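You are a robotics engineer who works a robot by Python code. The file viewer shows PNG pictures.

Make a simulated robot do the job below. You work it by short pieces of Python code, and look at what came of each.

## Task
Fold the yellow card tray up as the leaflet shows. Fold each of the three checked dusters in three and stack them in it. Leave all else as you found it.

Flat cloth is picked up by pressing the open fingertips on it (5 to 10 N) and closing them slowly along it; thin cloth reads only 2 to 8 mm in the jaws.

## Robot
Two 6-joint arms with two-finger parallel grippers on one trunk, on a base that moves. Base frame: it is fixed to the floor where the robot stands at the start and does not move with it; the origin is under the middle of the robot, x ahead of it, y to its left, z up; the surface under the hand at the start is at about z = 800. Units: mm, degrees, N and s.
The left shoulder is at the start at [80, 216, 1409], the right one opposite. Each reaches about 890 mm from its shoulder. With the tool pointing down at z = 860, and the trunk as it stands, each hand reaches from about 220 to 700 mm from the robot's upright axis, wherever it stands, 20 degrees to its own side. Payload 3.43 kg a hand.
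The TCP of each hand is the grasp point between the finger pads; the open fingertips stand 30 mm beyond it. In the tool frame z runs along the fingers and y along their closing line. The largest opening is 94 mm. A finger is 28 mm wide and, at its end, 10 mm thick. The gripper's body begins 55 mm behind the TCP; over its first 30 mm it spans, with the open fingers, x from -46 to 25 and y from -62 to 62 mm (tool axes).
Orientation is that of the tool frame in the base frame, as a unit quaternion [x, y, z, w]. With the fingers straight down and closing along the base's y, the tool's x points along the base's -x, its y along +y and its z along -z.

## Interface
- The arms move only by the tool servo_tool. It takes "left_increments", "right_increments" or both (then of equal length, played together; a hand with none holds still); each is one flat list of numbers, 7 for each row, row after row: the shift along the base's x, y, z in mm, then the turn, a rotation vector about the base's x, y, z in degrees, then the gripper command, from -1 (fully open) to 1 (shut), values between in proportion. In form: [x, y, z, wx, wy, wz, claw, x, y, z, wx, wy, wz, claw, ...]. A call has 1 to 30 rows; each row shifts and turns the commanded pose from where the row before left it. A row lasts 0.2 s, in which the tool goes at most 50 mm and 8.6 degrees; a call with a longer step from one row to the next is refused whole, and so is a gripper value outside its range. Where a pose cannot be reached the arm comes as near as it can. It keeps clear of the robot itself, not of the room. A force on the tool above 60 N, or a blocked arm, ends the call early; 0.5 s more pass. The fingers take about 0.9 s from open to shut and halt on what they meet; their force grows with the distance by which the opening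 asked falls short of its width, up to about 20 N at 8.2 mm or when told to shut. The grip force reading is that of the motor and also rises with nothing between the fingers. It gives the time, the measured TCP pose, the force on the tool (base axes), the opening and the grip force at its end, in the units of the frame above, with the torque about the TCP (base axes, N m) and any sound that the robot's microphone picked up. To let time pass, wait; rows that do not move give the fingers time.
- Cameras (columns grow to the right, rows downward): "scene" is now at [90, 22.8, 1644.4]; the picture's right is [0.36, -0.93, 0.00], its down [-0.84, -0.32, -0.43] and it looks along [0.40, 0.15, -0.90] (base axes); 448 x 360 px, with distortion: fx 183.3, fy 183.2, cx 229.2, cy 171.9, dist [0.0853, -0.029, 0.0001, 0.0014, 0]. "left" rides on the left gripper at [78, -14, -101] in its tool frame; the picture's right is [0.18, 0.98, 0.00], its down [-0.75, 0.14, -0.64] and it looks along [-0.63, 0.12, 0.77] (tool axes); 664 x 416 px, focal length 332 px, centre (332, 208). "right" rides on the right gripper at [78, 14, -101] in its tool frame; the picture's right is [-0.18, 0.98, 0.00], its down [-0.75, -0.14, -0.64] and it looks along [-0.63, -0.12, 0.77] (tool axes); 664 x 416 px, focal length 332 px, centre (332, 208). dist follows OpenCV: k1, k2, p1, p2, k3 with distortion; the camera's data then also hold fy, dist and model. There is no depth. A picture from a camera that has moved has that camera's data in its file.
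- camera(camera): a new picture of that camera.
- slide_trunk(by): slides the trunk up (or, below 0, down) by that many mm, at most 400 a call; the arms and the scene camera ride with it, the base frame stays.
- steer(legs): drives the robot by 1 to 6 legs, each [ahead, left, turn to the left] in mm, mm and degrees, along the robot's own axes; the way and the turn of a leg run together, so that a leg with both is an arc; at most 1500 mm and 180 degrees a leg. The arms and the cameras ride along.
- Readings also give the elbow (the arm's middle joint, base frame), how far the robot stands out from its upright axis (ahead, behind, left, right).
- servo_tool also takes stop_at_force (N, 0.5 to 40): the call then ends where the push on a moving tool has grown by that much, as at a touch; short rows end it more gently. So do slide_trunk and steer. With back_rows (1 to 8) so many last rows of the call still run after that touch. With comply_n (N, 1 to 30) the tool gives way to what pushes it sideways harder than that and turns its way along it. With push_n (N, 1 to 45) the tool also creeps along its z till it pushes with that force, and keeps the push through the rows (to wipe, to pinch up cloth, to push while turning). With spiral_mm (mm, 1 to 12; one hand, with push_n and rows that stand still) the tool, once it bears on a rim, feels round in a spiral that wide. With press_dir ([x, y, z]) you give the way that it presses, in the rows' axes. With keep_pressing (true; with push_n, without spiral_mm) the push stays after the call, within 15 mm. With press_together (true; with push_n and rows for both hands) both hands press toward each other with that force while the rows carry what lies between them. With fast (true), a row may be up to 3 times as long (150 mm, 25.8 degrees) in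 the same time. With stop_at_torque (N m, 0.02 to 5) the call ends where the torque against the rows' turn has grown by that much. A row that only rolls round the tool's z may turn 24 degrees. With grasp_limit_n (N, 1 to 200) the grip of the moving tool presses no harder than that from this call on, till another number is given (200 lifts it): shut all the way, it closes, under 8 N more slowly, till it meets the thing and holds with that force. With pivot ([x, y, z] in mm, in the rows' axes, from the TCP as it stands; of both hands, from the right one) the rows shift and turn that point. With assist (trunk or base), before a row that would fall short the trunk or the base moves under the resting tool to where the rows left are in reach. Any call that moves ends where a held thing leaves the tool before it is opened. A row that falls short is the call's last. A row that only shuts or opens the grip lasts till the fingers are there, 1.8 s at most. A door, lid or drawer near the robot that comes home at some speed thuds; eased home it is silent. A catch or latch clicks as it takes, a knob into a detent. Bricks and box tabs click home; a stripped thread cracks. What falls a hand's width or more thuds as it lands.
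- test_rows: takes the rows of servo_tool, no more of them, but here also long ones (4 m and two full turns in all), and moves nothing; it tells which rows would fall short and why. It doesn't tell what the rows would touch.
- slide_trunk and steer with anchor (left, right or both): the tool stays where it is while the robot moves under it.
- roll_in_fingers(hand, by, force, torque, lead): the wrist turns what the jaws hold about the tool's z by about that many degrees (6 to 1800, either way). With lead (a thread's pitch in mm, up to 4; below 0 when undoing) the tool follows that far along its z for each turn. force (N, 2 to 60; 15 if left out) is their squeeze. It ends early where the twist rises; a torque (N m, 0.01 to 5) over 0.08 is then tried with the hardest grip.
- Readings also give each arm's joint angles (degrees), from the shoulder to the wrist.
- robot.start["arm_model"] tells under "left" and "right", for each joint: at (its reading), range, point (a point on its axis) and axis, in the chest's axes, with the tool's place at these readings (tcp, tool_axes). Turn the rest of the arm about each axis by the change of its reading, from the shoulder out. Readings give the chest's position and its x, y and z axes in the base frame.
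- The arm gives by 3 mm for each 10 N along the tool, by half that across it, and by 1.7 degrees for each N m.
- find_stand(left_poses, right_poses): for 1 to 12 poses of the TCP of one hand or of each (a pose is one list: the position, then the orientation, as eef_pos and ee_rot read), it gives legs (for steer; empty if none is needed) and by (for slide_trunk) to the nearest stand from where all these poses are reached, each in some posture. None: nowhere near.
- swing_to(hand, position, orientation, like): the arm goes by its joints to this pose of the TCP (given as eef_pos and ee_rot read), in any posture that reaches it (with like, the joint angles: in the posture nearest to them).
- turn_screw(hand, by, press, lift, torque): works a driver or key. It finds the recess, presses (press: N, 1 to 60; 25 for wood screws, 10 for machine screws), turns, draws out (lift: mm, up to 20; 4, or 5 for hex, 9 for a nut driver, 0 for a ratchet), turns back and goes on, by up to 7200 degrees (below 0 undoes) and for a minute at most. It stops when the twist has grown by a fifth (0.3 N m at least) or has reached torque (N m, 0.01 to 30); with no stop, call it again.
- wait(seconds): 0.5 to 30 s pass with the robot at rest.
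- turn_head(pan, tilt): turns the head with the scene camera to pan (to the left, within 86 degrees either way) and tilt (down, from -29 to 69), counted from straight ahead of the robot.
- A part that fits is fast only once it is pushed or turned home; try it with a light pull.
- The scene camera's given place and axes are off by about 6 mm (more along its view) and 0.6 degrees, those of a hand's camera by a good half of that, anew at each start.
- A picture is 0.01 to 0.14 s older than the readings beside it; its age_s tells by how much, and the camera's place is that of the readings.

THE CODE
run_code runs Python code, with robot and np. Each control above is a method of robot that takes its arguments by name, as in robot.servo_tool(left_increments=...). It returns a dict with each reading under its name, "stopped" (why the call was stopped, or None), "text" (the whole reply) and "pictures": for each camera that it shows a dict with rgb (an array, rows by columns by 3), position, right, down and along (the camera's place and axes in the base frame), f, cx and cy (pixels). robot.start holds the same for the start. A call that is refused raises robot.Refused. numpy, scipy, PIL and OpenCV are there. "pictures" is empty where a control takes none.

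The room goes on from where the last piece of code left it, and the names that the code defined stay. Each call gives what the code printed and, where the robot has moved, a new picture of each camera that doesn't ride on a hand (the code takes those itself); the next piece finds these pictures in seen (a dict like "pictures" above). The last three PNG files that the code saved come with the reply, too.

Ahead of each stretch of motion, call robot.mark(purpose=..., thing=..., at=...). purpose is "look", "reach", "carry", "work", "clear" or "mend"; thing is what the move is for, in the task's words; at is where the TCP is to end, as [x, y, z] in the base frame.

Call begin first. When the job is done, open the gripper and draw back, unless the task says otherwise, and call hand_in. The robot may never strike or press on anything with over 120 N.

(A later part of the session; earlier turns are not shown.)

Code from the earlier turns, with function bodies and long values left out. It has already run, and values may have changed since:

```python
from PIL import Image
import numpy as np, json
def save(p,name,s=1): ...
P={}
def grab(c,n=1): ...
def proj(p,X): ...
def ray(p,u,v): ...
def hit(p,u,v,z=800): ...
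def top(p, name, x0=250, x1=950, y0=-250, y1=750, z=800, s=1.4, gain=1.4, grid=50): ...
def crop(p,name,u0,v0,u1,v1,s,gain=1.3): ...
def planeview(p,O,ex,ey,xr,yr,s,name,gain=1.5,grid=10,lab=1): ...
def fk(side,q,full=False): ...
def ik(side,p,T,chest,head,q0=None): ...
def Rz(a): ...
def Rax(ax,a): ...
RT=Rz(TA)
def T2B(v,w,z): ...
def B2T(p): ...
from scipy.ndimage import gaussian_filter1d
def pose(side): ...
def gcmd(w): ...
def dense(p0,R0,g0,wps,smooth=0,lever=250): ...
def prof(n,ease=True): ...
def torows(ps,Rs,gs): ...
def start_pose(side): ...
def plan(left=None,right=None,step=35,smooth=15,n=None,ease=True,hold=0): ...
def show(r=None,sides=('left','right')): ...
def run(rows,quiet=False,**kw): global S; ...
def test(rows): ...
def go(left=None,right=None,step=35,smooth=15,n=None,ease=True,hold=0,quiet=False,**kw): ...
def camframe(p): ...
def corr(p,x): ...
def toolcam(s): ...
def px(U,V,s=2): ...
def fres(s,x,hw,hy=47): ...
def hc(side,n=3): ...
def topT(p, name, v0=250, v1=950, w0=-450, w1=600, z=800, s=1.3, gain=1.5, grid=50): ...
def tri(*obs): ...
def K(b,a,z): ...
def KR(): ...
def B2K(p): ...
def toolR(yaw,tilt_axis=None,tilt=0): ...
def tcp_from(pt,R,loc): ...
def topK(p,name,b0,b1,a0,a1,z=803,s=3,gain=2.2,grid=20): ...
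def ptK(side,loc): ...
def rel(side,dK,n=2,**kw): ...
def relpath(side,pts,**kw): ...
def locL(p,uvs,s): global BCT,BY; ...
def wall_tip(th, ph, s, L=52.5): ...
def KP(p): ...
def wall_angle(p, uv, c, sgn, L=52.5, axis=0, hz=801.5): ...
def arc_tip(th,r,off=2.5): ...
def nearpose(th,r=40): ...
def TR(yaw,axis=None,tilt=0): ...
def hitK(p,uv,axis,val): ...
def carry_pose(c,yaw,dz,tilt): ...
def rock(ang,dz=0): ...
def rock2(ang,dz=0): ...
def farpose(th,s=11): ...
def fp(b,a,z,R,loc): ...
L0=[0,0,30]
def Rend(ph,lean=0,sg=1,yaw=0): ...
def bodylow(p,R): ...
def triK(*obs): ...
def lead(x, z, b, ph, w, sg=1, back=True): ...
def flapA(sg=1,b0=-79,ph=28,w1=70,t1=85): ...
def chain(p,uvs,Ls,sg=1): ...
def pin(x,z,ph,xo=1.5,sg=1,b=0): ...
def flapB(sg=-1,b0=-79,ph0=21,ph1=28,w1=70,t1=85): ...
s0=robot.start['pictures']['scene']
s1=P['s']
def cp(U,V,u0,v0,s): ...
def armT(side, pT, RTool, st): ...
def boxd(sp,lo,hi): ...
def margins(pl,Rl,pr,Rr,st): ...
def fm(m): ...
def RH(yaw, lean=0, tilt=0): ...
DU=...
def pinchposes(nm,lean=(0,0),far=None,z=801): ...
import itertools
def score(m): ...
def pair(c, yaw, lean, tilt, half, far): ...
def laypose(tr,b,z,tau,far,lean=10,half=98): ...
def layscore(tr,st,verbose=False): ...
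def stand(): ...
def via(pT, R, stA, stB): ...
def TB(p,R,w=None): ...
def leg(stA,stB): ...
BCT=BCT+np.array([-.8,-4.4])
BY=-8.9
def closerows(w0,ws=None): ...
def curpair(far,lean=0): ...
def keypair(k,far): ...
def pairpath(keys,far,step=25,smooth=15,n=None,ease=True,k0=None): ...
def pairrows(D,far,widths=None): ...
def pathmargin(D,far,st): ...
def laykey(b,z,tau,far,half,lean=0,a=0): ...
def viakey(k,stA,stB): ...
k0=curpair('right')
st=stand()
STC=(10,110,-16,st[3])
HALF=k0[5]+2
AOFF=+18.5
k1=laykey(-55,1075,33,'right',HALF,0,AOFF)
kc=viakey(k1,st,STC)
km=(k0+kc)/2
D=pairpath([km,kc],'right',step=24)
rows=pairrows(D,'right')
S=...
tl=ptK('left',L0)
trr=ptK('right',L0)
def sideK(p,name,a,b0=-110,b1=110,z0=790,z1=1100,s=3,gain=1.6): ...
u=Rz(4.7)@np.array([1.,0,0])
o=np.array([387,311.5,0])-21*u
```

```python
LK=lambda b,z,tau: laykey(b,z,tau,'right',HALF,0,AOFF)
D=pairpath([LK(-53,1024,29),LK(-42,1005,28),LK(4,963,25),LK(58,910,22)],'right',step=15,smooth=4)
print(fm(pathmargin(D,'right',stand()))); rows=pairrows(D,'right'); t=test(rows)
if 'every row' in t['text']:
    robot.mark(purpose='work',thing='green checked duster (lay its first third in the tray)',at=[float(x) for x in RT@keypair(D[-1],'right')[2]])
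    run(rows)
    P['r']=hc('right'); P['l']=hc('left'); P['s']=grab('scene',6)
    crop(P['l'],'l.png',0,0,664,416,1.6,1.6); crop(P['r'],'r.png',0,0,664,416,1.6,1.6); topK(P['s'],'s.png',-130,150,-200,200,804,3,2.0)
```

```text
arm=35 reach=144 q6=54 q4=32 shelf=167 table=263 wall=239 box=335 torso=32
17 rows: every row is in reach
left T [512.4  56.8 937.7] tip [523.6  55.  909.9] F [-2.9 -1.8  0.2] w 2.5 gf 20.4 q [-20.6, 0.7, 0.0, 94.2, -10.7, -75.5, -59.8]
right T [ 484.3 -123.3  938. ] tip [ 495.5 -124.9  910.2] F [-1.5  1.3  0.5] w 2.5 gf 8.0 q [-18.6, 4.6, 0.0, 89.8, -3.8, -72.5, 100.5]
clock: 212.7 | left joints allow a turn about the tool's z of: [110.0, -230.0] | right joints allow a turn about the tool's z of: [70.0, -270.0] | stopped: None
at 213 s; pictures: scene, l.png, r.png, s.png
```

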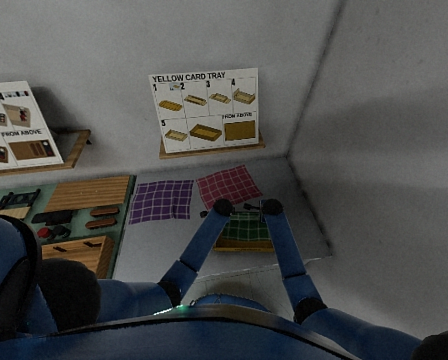

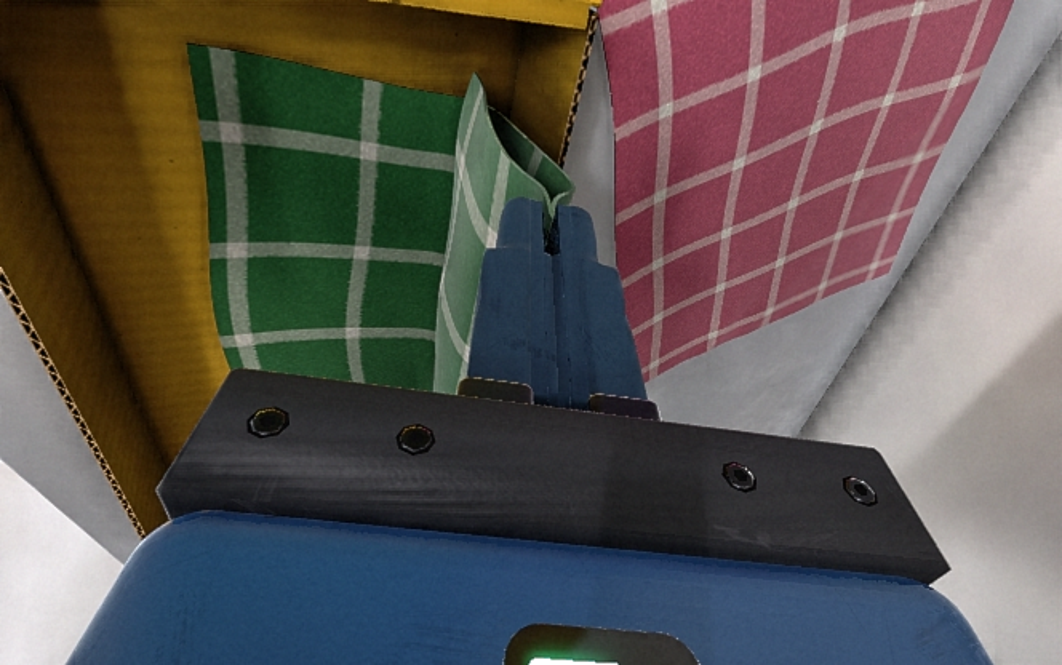

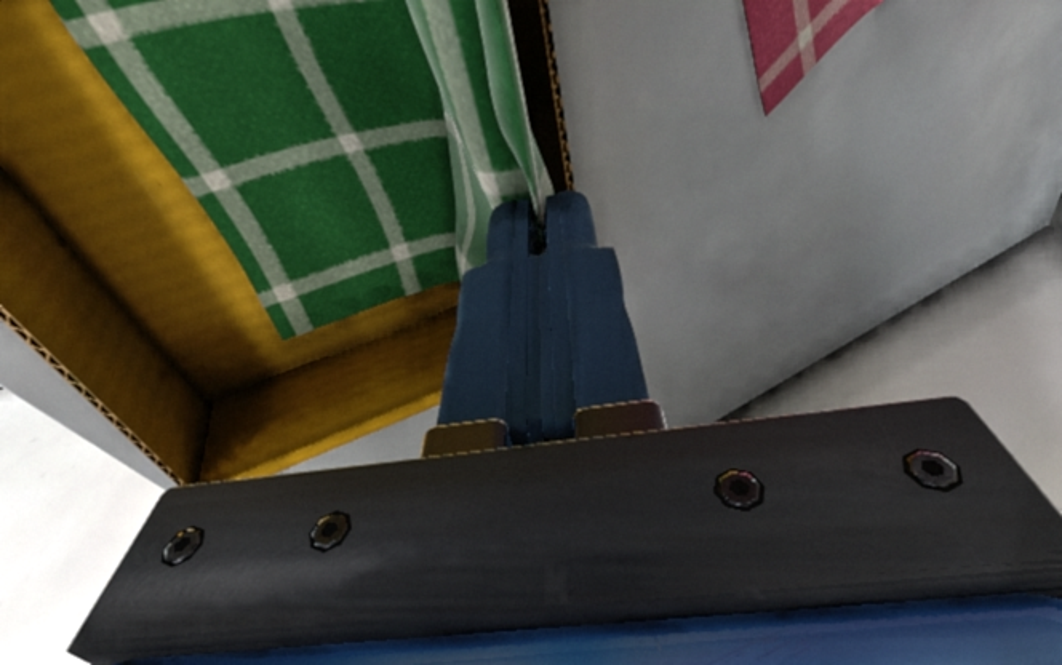

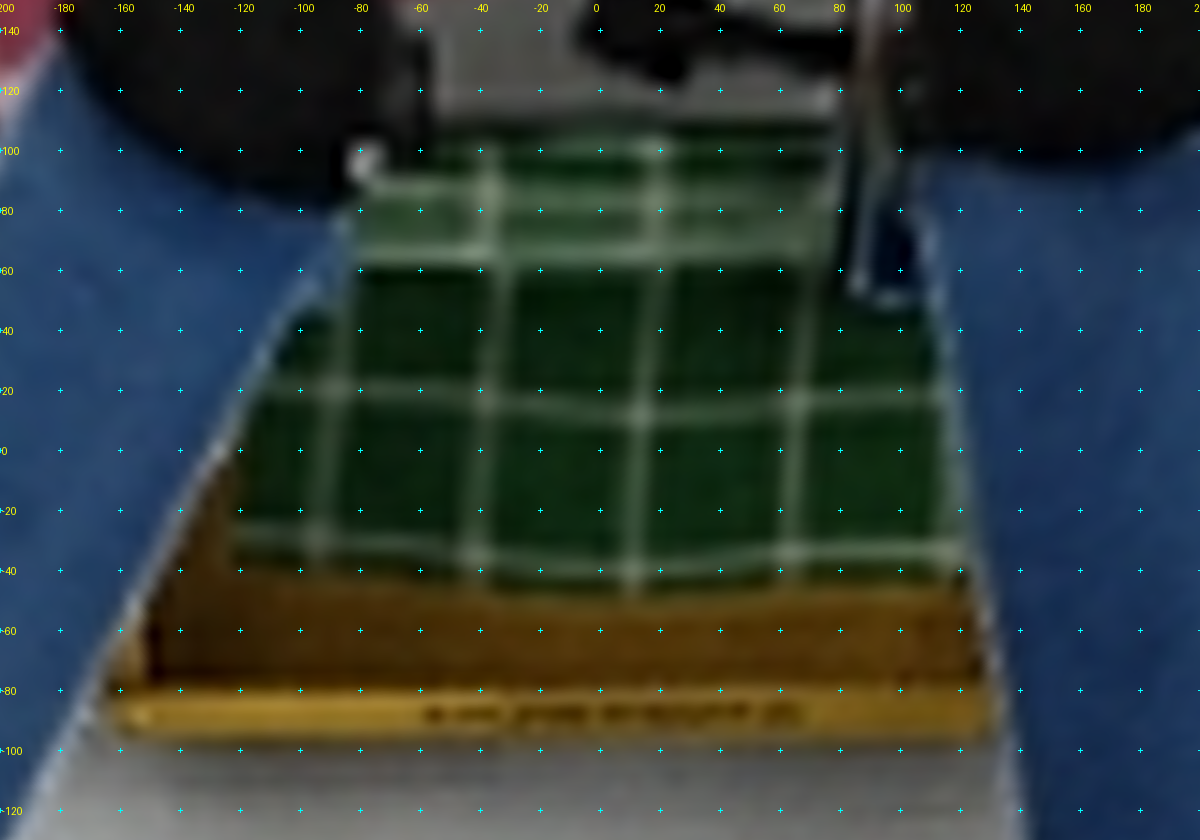

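```python
for nm,c,uv in [('left corner','l',(188,44)),('l7 x1','l',(228,132)),('l6 x1','l',(368,150)),('l7 x2','l',(237,250)),('l7 x3','l',(243,340)),('right corner','r',(284,340)),('r l7','r',(284,292)),('r l7 b','r',(214,181)),('tray near right','r',(211,401)),('tray far left','l',(520,22))]:
    print(nm,hitK(P[c],px(*uv,1.6),2,805))
tl=ptK('left',L0); print(np.round(tl,1),np.round(ptK('right',L0),1))
print([hitK(P['l'],px(475,72,1.6),1,a).tolist() for a in (120,123,126,129)])
sideK(P['l'],'l.png',124,-100,110,790,940,5)
```

```text
left corner [-33.  128.6 805. ]
l7 x1 [-25.9  99.  805. ]
l6 x1 [ 25.   93.2 805. ]
l7 x2 [-30.8  46.7 805. ]
l7 x3 [-36.1  -5.6 805. ]
right corner [ -39.8 -134.2  805. ]
r l7 [ -28.9 -111.7  805. ]
r l7 b [-30.  -59.5 805. ]
tray near right [ -82.1 -151.   805. ]
tray far left [ 84.6 147.7 805. ]
[ 58.1 109.7 909.9] [ 58.2 -72.4 910.2]
[[77.3, 120.0, 778.5], [73.6, 123.0, 789.1], [70.0, 126.0, 799.6], [66.4, 129.0, 810.1]]
at 213 s; pictures: l.png
```

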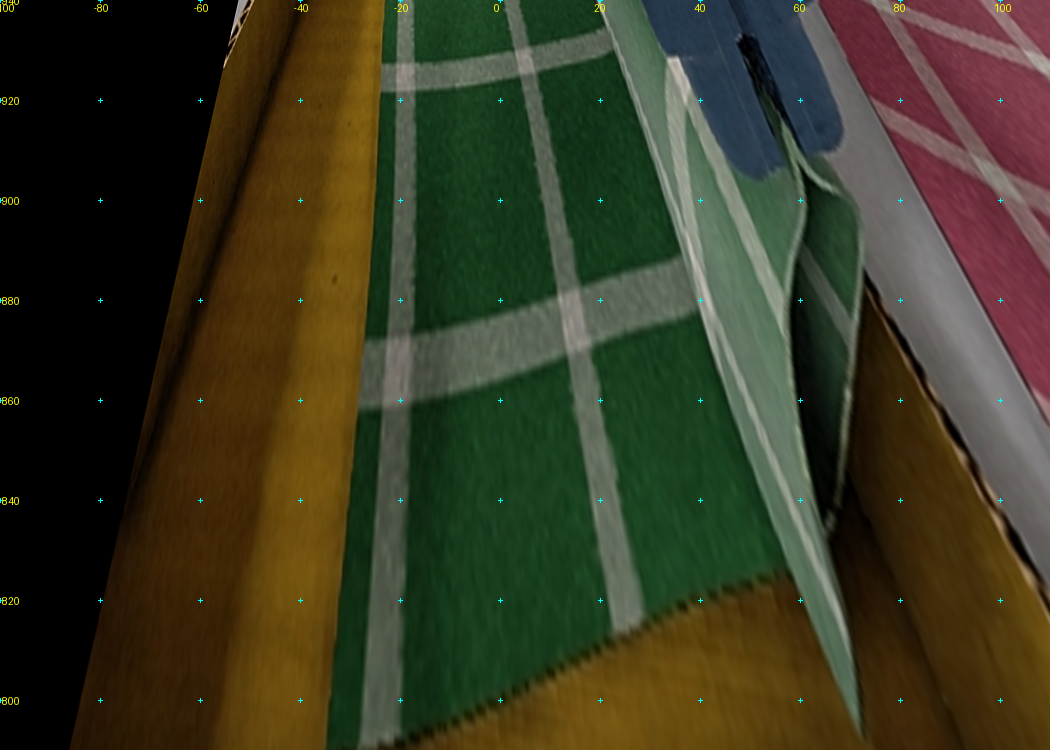

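```python
D=pairpath([LK(20,883,22),LK(-14,850,22),LK(-32,828,22),LK(-40,814,22)],'right',step=13,smooth=5)
print(fm(pathmargin(D,'right',stand()))); rows=pairrows(D,'right'); t=test(rows)
if 'every row' in t['text']:
    robot.mark(purpose='work',thing='green checked duster (fold it back over its first third)',at=[float(x) for x in RT@keypair(D[-1],'right')[2]])
    run(rows)
    P['r']=hc('right'); P['l']=hc('left'); P['s']=grab('scene',6)
    crop(P['l'],'l.png',0,0,664,416,1.6,1.8); crop(P['r'],'r.png',0,0,664,416,1.6,1.8); topK(P['s'],'s.png',-130,150,-200,200,810,3,2.0)
```

```text
arm=35 reach=130 q6=118 q4=157 shelf=167 table=184 wall=245 box=341 torso=32
13 rows: every row is in reach
left T [415.8  72.5 842.1] tip [426.7  70.6 814.2] F [ 0.3 -1.3 -0.5] w 2.5 gf 20.0 q [-30.0, -9.4, 0.0, 87.3, -14.9, -61.2, -46.0]
right T [ 387.4 -108.9  842.7] tip [ 398.4 -110.6  814.8] F [0.7 2.2 1.1] w 2.5 gf 8.3 q [-21.6, -7.8, 0.0, 85.9, -5.5, -56.9, 105.2]
clock: 215.9 | left joints allow a turn about the tool's z of: [120.0, -210.0] | right joints allow a turn about the tool's z of: [60.0, -270.0] | stopped: None
at 216 s; pictures: scene, l.png, r.png, s.png
```

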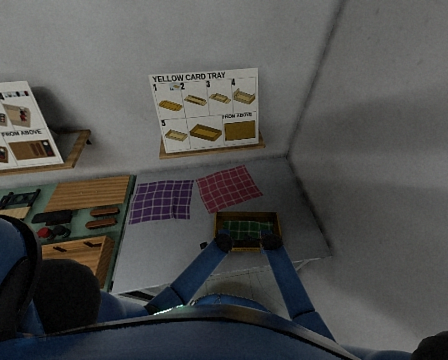

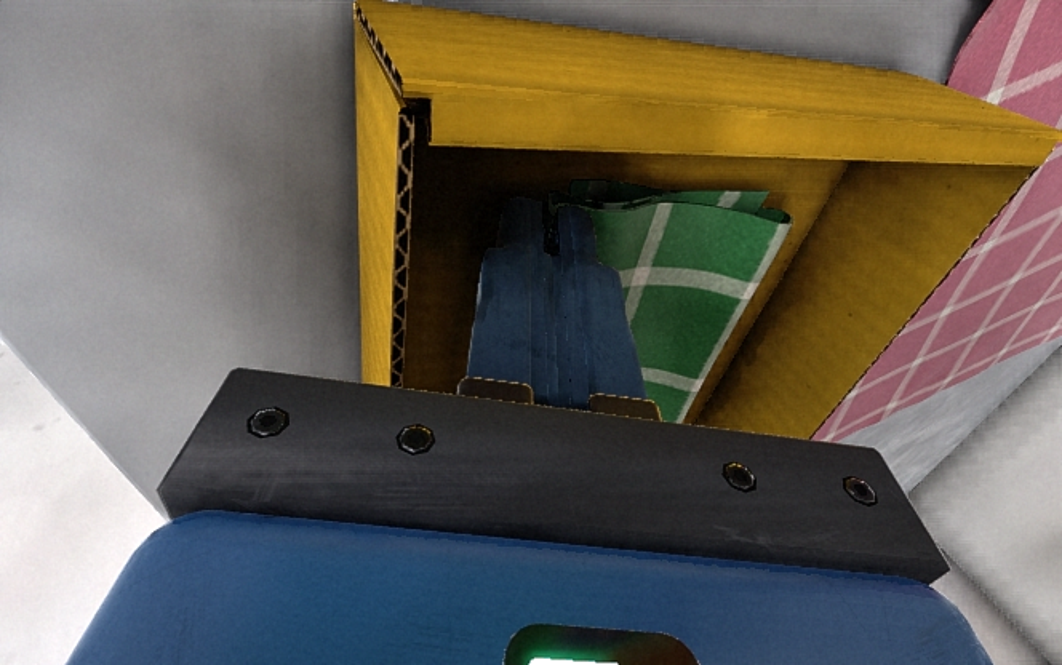

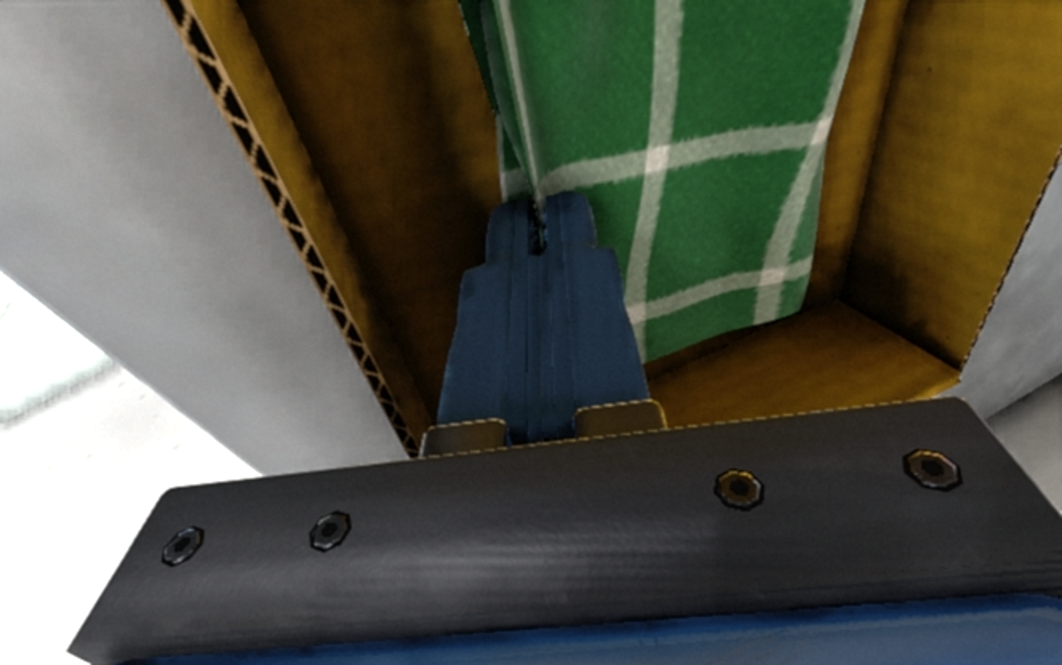

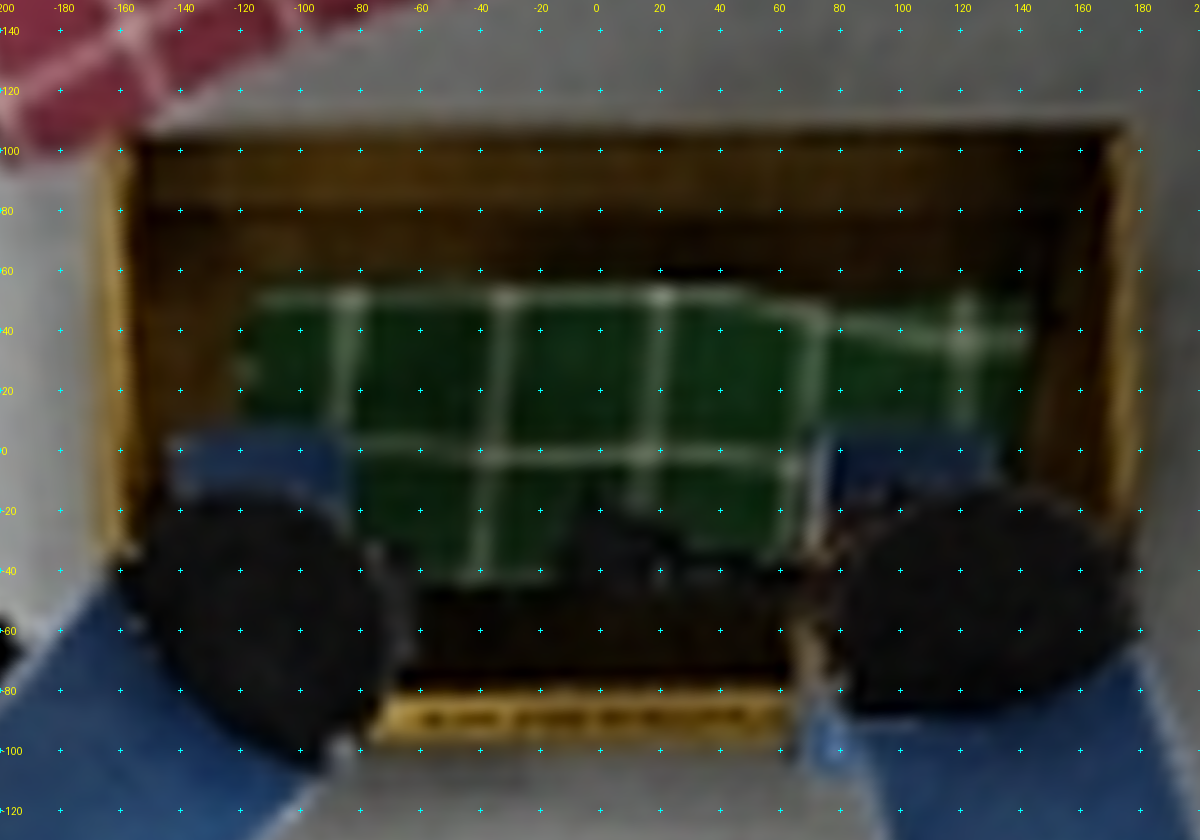

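```python
crop(P['l'],'l.png',310,95,510,175,6,2.6)
topK(P['r'],'r.png',-100,110,-180,0,810,4,2.2)
DU['purple']=(np.array([611,338.]),np.array([806,334.]),'right')
best=[]
for lean in (0,6,10):
    a=pinchposes('purple',(lean,lean)); best=[]
    for v,w,th,cz in itertools.product((55,70),range(40,200,20),range(34,54,3),(1170,1200,1230,1260)):
        m=margins(*a,(v,w,th,cz)); best.append((score(m),(v,w,th,cz),m))
    best.sort(key=lambda x:-x[0]); print(lean); [print('   ',round(b[0]),b[1],fm(b[2])) for b in best[:4]]
```

```text
0
    18 (70, 60, 46, 1170) arm=33 reach=22 q6=36 q4=302 shelf=62 table=128 wall=389 box=181 torso=94
    15 (70, 80, 43, 1170) arm=30 reach=26 q6=29 q4=288 shelf=62 table=117 wall=397 box=181 torso=92
    15 (70, 60, 43, 1170) arm=32 reach=15 q6=30 q4=290 shelf=62 table=119 wall=380 box=181 torso=92
    14 (70, 60, 46, 1200) arm=29 reach=15 q6=51 q4=315 shelf=62 table=150 wall=389 box=181 torso=94
6
    23 (70, 40, 46, 1200) arm=38 reach=26 q6=55 q4=286 shelf=63 table=127 wall=371 box=181 torso=89
    23 (70, 40, 46, 1170) arm=38 reach=33 q6=41 q4=276 shelf=63 table=107 wall=372 box=181 torso=90
    23 (70, 60, 40, 1170) arm=38 reach=23 q6=26 q4=245 shelf=63 table=85 wall=371 box=181 torso=85
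    22 (70, 40, 49, 1200) arm=37 reach=24 q6=51 q4=286 shelf=63 table=127 wall=380 box=181 torso=91
10
    26 (70, 40, 43, 1200) arm=41 reach=27 q6=51 q4=252 shelf=66 table=101 wall=362 box=181 torso=83
    25 (70, 40, 46, 1200) arm=40 reach=37 q6=57 q4=265 shelf=66 table=111 wall=370 box=181 torso=86
    24 (70, 60, 40, 1200) arm=39 reach=28 q6=43 q4=236 shelf=66 table=90 wall=370 box=181 torso=81
    24 (70, 40, 46, 1230) arm=39 reach=29 q6=71 q4=277 shelf=66 table=132 wall=370 box=181 torso=85
at 216 s; pictures: l.png, r.png
```

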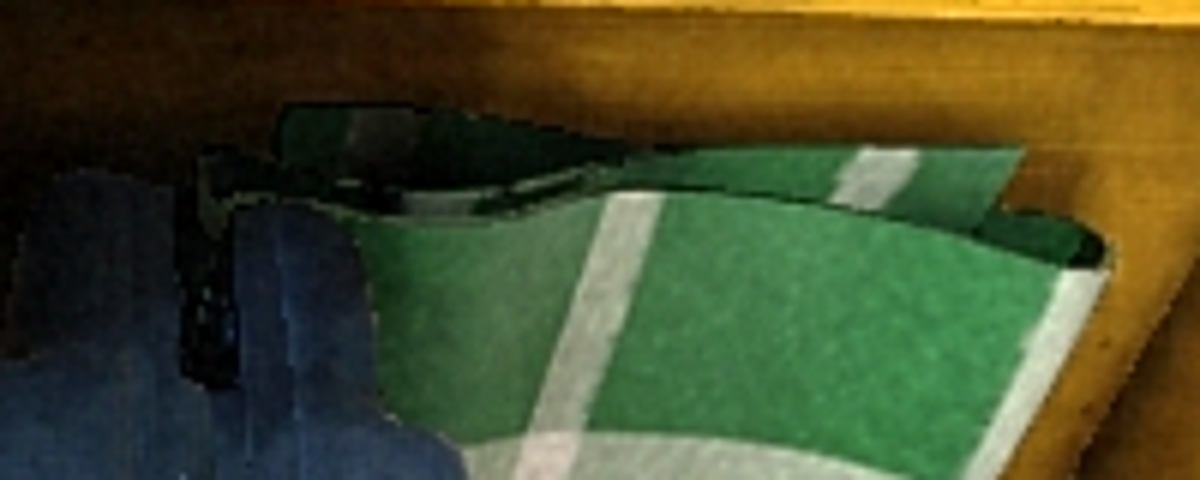

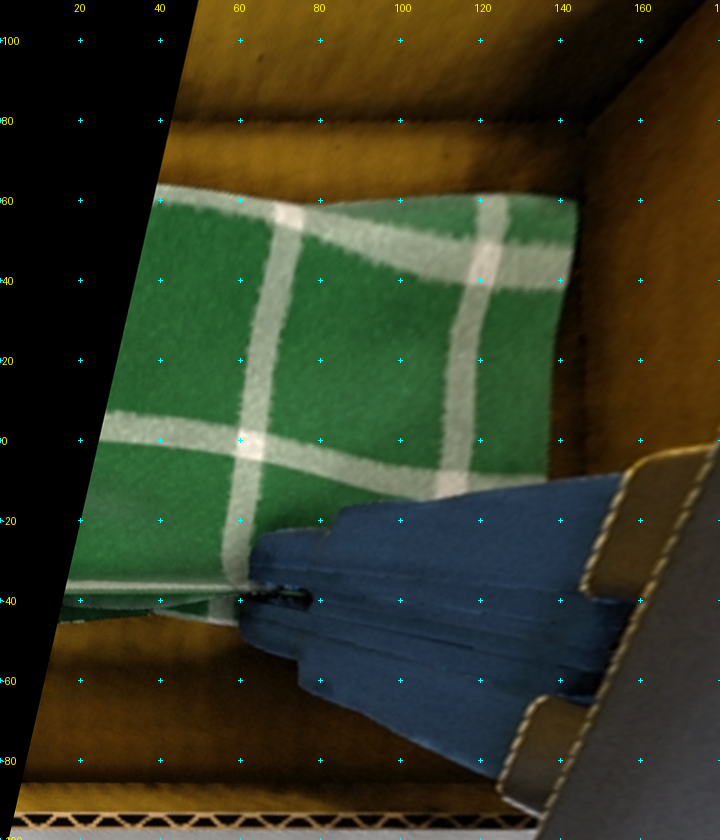

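```python
def margins(pl,Rl,pr,Rr,st):
    A=armT('left',pl,Rl,st);B=armT('right',pr,Rr,st)
    dd=np.linalg.norm(A['sp'][:,None,:3]-B['sp'][None,:,:3],axis=2)-A['sp'][:,None,3]-B['sp'][None,:,3]
    sp=np.r_[A['sp'],B['sp']]; up=np.r_[A['sp'][:11],B['sp'][:11]]
    v,w,th,cz=st
    return dict(arm=dd.min(),reach=680-max(A['D'],B['D']),q6=3*(115-max(A['q6'],B['q6'])),q4=3*(147-max(A['q4'],B['q4'])),
      shelf=min(boxd(sp,[690,-165,1150],[950,320,1600]),boxd(sp,[660,660,1130],[950,1200,1600])),table=boxd(up,[287,-430,700],[950,1500,800]),wall=(sp[:,1]-sp[:,3]).min()+424,
      box=boxd(sp,[300,590,800],[950,1200,900]),torso=(np.hypot(sp[4:,0]-v,sp[4:,1]-w)-sp[4:,3]).min()-140)
def dukey(nm,z,lean,tilt=0):
    n,f,fs=DU[nm]; return np.r_[(n+f)/2,z,np.degrees(np.arctan2(*(f-n)[::-1])),tilt,np.linalg.norm(f-n)/2,lean]
DU['purple']=(np.array([604,337.]),np.array([790,333.]),'right')
best=[]
for lean in (8,12):
  kp=dukey('purple',802,lean)
  for v,w,th,cz in itertools.product((70,),range(20,140,20),(40,43,46,49),(1215,1235,1255,1275)):
    st=(v,w,th,cz); s1_=score(margins(*keypair(kp,'right'),st))
    if s1_<10: continue
    bq=(-99,)
    for dv,dw,dy,tl_ in itertools.product((-125,-145),(-20,10),(0,-10,-20),(5,12,20)):
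        kq=kp+[dv,dw,10,dy,tl_,0,0]; m=margins(*keypair(kq,'right'),st); sq=score(m)
        if sq<bq[0]: continue
        for dz in (150,1499-cz):
            sq=min(sq,score(margins(*keypair(kq+[0,0,dz,0,0,0,0],'right'),(v,w,th,cz+dz))))
        if sq>bq[0]: bq=(sq,dv,dw,dy,tl_)
    best.append((min(s1_,bq[0]),s1_,lean,st,bq))
best.sort(key=lambda x:-x[0])
for l in (8,12):
    for b in [b for b in best if b[2]==l][:6]: print(np.round(b[:3]),b[3],np.round(b[4]))
```

```text
[ 6. 13.  8.] (70, 20, 49, 1275) [   6. -145.   10.  -10.    5.]
[ 6. 11.  8.] (70, 40, 43, 1275) [   6. -145.   10.  -10.    5.]
[ 6. 17.  8.] (70, 40, 46, 1275) [   6. -145.   10.  -10.    5.]
[ 6. 16.  8.] (70, 40, 49, 1275) [   6. -145.   10.  -10.    5.]
[ 6. 12.  8.] (70, 60, 40, 1275) [   6. -145.   10.  -10.    5.]
[ 6. 15.  8.] (70, 60, 43, 1275) [   6. -145.   10.  -10.    5.]
[13. 18. 12.] (70, 20, 46, 1275) [  13. -145.   10.  -10.    5.]
[13. 18. 12.] (70, 20, 49, 1275) [  13. -145.   10.  -10.    5.]
[13. 18. 12.] (70, 40, 43, 1275) [  13. -145.   10.  -10.    5.]
[13. 18. 12.] (70, 40, 46, 1275) [  13. -145.   10.  -10.    5.]
[13. 18. 12.] (70, 40, 49, 1275) [  13. -145.   10.  -10.    5.]
[13. 18. 12.] (70, 60, 40, 1275) [  13. -145.   10.  -10.    5.]
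at 216 s; pictures: none, as the robot has not moved
```

```python
A2=(70,50,45,1270); kp=dukey('purple',802,12)
print('pinch',fm(margins(*keypair(kp,'right'),A2)))
kq=kp+[-145,10,10,-10,5,0,0]
for dz in (0,80,160,229): print('out',dz,fm(margins(*keypair(kq+[0,0,dz,0,0,0,0],'right'),A2[:3]+(1270+dz,))))
print('hover',fm(margins(*keypair(kp+[-15,0,45,0,0,0,0],'right'),A2)))
st=stand()
def sweep(k,far,stA,stB,n=12):
    lg=leg(stA,stB); out=[]
    for f in np.linspace(0,1,n):
        th=np.radians(lg[2]*f); V=np.eye(2) if abs(th)<1e-6 else np.array([[np.sin(th),-(1-np.cos(th))],[1-np.cos(th),np.sin(th)]])/th
        d=Rz(stA[2])@np.r_[V@(np.array(lg[:2])*f),0]; s_=(stA[0]+d[0],stA[1]+d[1],stA[2]+lg[2]*f,stA[3])
        out.append(margins(*keypair(viakey(k,s_,stA),far),s_))
    return {k_:min(m[k_] for m in out) for k_ in out[0]}
for v,ln,tl_ in [(510,22,5),(530,22,8),(540,20,8),(550,20,8)]:
    q1=np.r_[v,335,876,-3,tl_,93,ln]; hi=A2[:3]+(st[3],); q1c=viakey(q1,st,hi)
    print(v,np.round(q1c)); print('  sweep',fm(sweep(q1c,'right',st,hi))); print('  low  ',fm(margins(*keypair(q1,'right'),A2)))
```

```text
pinch arm=33 reach=36 q6=85 q4=270 shelf=71 table=145 wall=373 box=182 torso=79
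out 0 arm=33 reach=149 q6=36 q4=145 shelf=99 table=86 wall=359 box=164 torso=51
out 80 arm=33 reach=149 q6=36 q4=145 shelf=55 table=166 wall=359 box=187 torso=51
out 160 arm=33 reach=149 q6=36 q4=145 shelf=44 table=246 wall=359 box=227 torso=51
out 229 arm=33 reach=149 q6=36 q4=145 shelf=28 table=315 wall=359 box=261 torso=51
hover arm=33 reach=62 q6=55 q4=235 shelf=26 table=145 wall=373 box=188 torso=76
510 [ 467 -147  876  -65    5   93   22]
  sweep arm=32 reach=87 q6=133 q4=177 shelf=101 table=244 wall=165 box=202 torso=36
  low   arm=32 reach=213 q6=18 q4=78 shelf=137 table=81 wall=358 box=200 torso=43
530 [ 476 -165  876  -65    8   93   22]
  sweep arm=32 reach=85 q6=144 q4=188 shelf=90 table=243 wall=145 box=209 torso=35
  low   arm=32 reach=211 q6=27 q4=89 shelf=119 table=81 wall=357 box=206 torso=45
540 [ 481 -174  876  -65    8   93   20]
  sweep arm=31 reach=80 q6=142 q4=197 shelf=73 table=246 wall=133 box=209 torso=38
  low   arm=31 reach=203 q6=24 q4=98 shelf=102 table=85 wall=358 box=207 torso=47
550 [ 485 -183  876  -65    8   93   20]
  sweep arm=31 reach=75 q6=144 q4=203 shelf=65 table=246 wall=124 box=209 torso=40
  low   arm=31 reach=198 q6=26 q4=104 shelf=92 table=88 wall=359 box=207 torso=49
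at 216 s; pictures: none, as the robot has not moved
```

```python
robot.mark(purpose='clear',thing='green checked duster (let go)',at=[float(x) for x in RT@keypair(LK(-56,878,18),'right')[2]])
D=pairpath([LK(-46,826,22),LK(-55,852,20),LK(-54,880,17)],'right',step=20,smooth=5)
rows=pairrows(D,'right',np.full(len(D),20.))
for s in rows: rows[s]=np.r_[[[0,0,0,0,0,0,gcmd(20)]],rows[s]]
run(rows)
P['r']=hc('right'); P['l']=hc('left'); P['s']=grab('scene',6)
crop(P['l'],'l.png',0,0,664,416,1.6,1.8); crop(P['r'],'r.png',0,0,664,416,1.6,1.8); topK(P['s'],'s.png',-130,150,-200,200,810,3,2.0)
```

```text
left T [404.7  74.  908.5] tip [413.3  72.6 879.8] F [-0.5  0.4 -0.9] w 19.4 gf 0.1 q [-29.6, -11.1, 0.0, 102.1, -10.5, -77.7, -50.8]
right T [ 375.3 -106.8  908.8] tip [ 384.  -108.   880.1] F [ 0.3 -0.6 -0.3] w 19.6 gf 0.0 q [-21.5, -9.7, 0.0, 100.9, -3.6, -74.5, 103.4]
clock: 218.1 | left joints allow a turn about the tool's z of: [120.0, -220.0] | right joints allow a turn about the tool's z of: [60.0, -270.0] | stopped: None
at 218 s; pictures: scene, l.png, r.png, s.png
```

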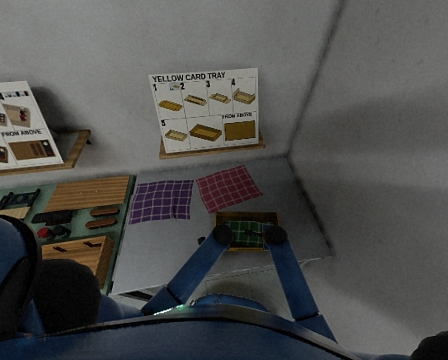

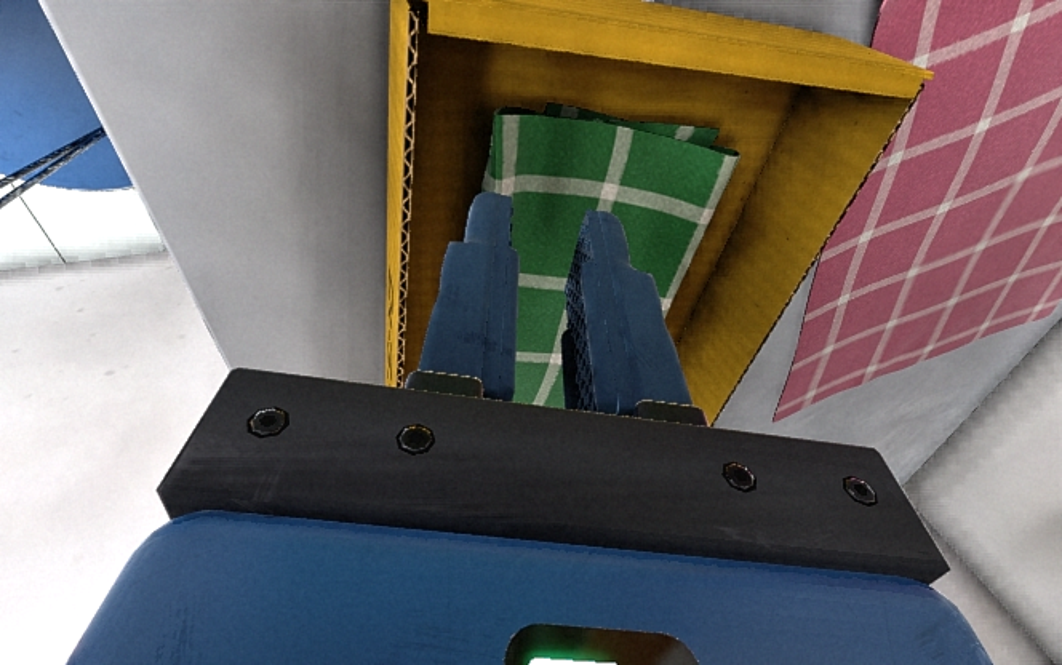

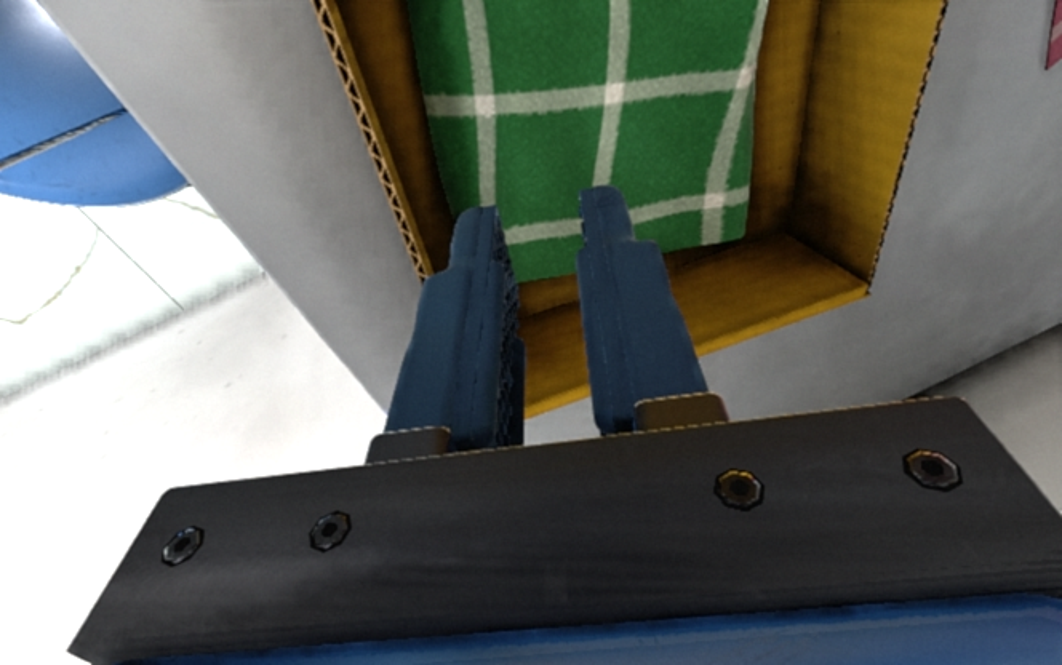

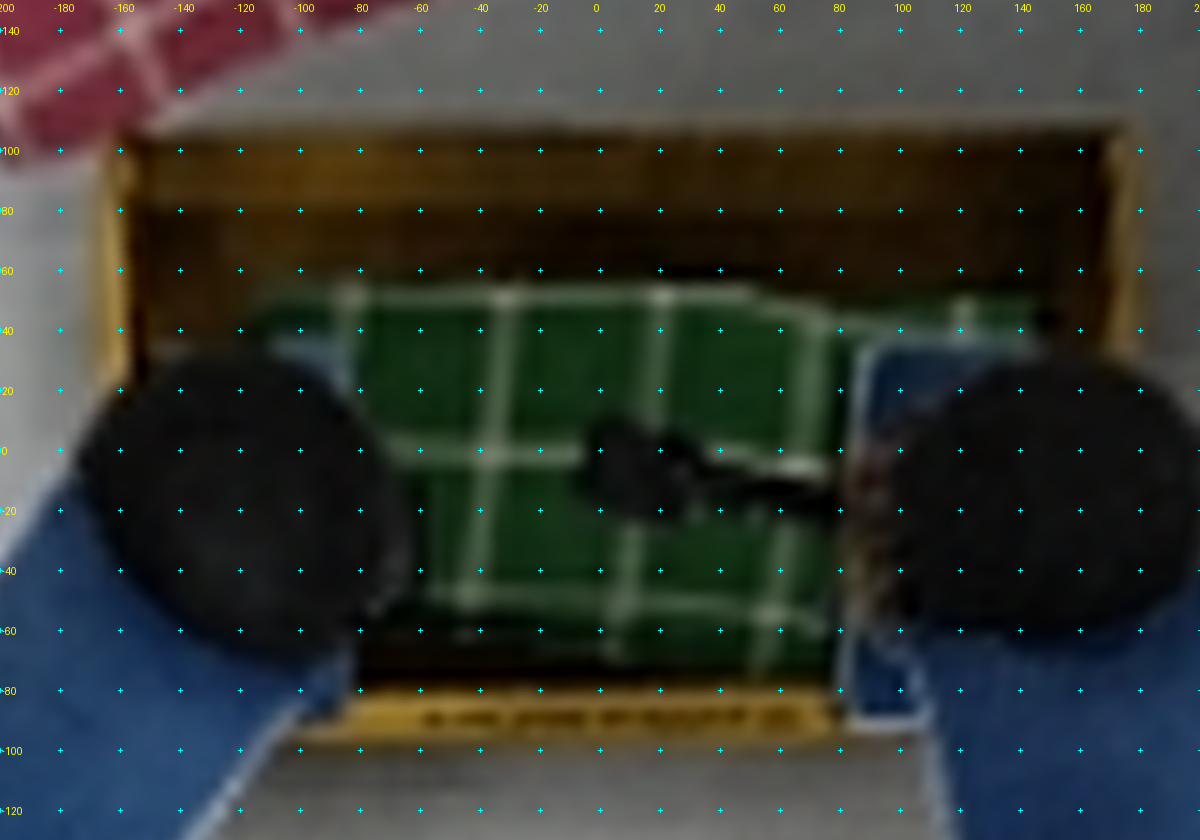

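```python
A=np.asarray(Image.open('l.png'))
topK(P['l'],'a.png',-110,110,-60,180,810,4,2.2); topK(P['r'],'b.png',-110,110,-180,60,810,4,2.2)
crop(P['l'],'c.png',290,45,480,125,6,2.4)
```

```text
at 218 s; pictures: a.png, b.png, c.png
```

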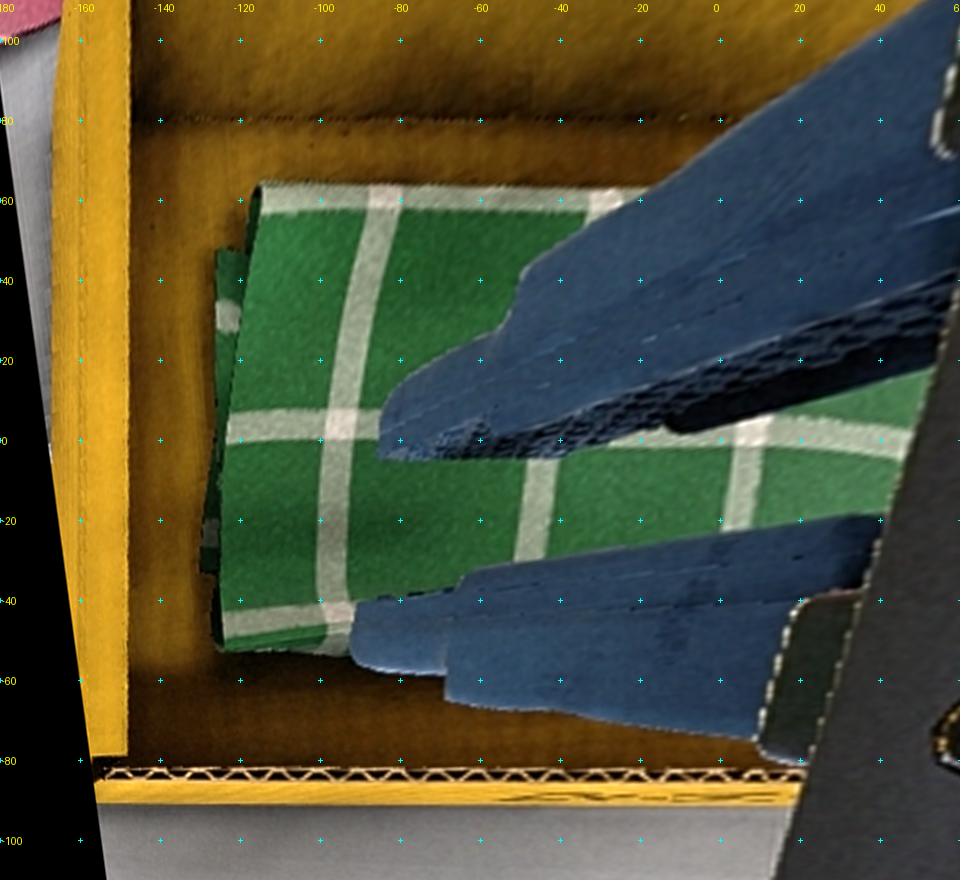

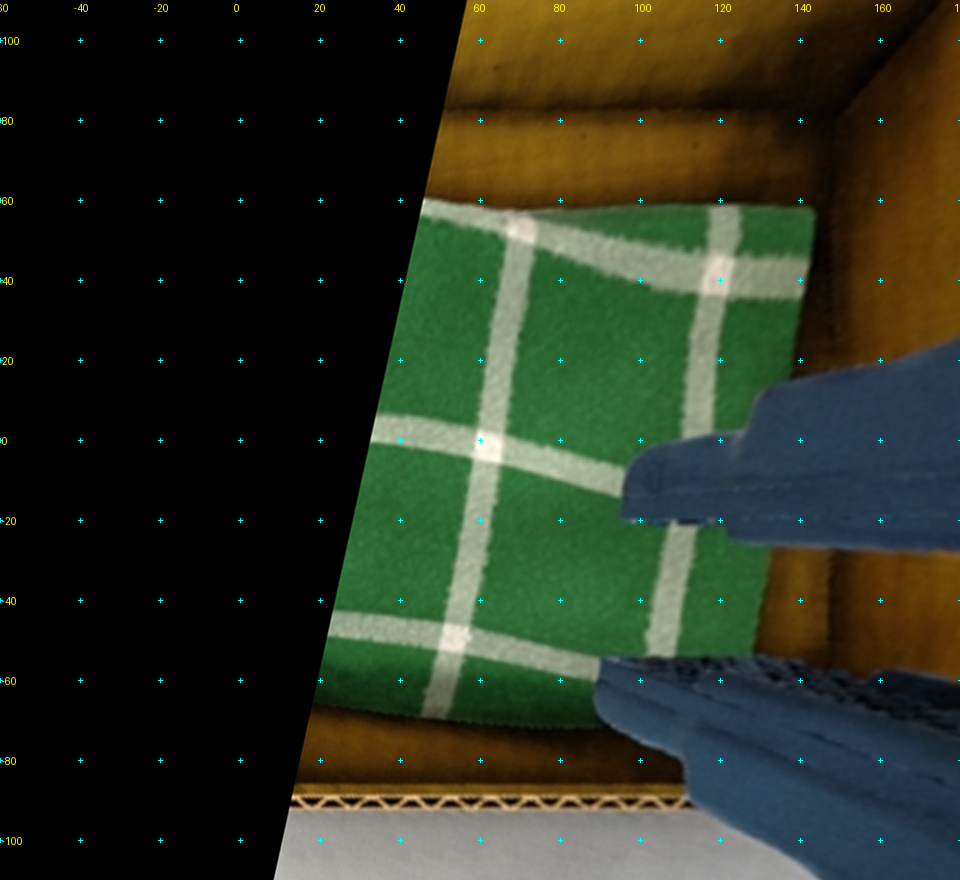

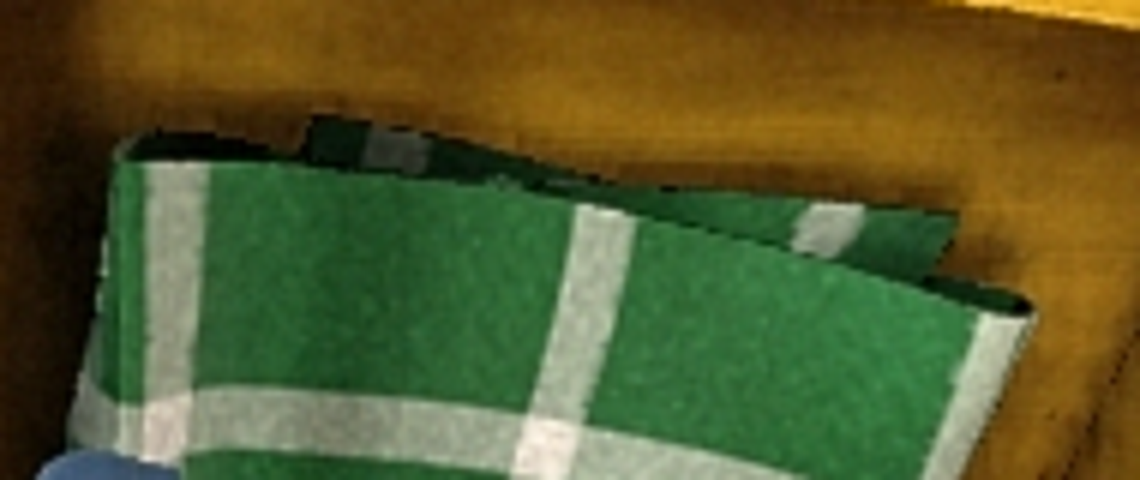

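```python
st=stand(); hi=A2[:3]+(st[3],)
q1=np.r_[530,335,880,-3,8,93,22]; q1c=viakey(q1,st,hi)
k0=curpair('right',0)
D=pairpath([q1c],'right',step=34,smooth=0,k0=k0); print(fm(pathmargin(D,'right',st)))
rows=pairrows(D,'right',np.linspace(20,56,len(D))); t=test(rows)
if 'every row' in t['text']:
    robot.mark(purpose='reach',thing='purple checked duster',at=[float(x) for x in RT@keypair(kp,'right')[2]])
    run(rows)
    S=robot.steer(legs=[leg(stand(),hi)]); show(); print(np.round(stand(),1))
    if not S['stopped']:
        S=robot.slide_trunk(by=float(A2[3]-stand()[3]),anchor='both'); show(); print(np.round(stand(),1))
    P['r']=hc('right'); P['l']=hc('left'); P['s']=grab('scene',6)
    topT(P['r'],'r.png',520,900,130,590,802,2.3,1.6,20); topT(P['s'],'s.png',280,920,-250,600,801,1.6,1.6)
```

```text
arm=31 reach=89 q6=112 q4=135 shelf=198 table=248 wall=145 box=342 torso=32
8 rows: every row is in reach
left T [427.9 -72.3 907.2] tip [436.2 -80.7 879.6] F [-0.5 -0.1 -0.3] w 55.8 gf 0.0 q [-37.0, 3.7, 0.0, 85.0, -3.9, -65.8, -10.9]
right T [ 507.6 -240.9  907.6] tip [ 515.7 -249.2  879.9] F [-1.   0.1 -0.1] w 56.3 gf 0.0 q [-8.8, 13.3, 0.0, 72.9, -14.5, -68.2, 61.0]
clock: 220.2 | left joints allow a turn about the tool's z of: [160.0, -180.0] | right joints allow a turn about the tool's z of: [110.0, -230.0] | stopped: None
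left T [420.5 341.9 907.1] tip [431.7 345.6 879.5] F [ 0.7 -0.8  0.6] w 55.8 gf 0.1 q [-37.0, 3.7, 0.0, 85.1, -3.9, -65.8, -11.0]
right T [606.6 337.3 907.7] tip [617.9 340.7 880.1] F [ 1.5 -0.1  0.3] w 56.3 gf 0.1 q [-9.1, 13.3, 0.0, 72.9, -15.2, -68.3, 61.3]
clock: 223.4 | stopped: None
[  71.    50.4   46.  1498.8]
left T [420.5 342.9 907.7] tip [431.8 346.6 880.2] F [ 1.  -0.9  0.7] w 55.8 gf 0.1 q [-36.9, 11.6, 0.0, 118.1, -3.7, -106.6, -13.7]
right T [606.9 338.  908.1] tip [618.2 341.5 880.5] F [-0.5 -0.3  0.4] w 56.3 gf 0.0 q [-9.1, 19.4, 0.0, 106.7, -14.7, -106.8, 51.2]
clock: 227.3 | stopped: None
[  70.9   51.1   46.  1269.7]
at 227 s; pictures: scene, r.png, s.png
```

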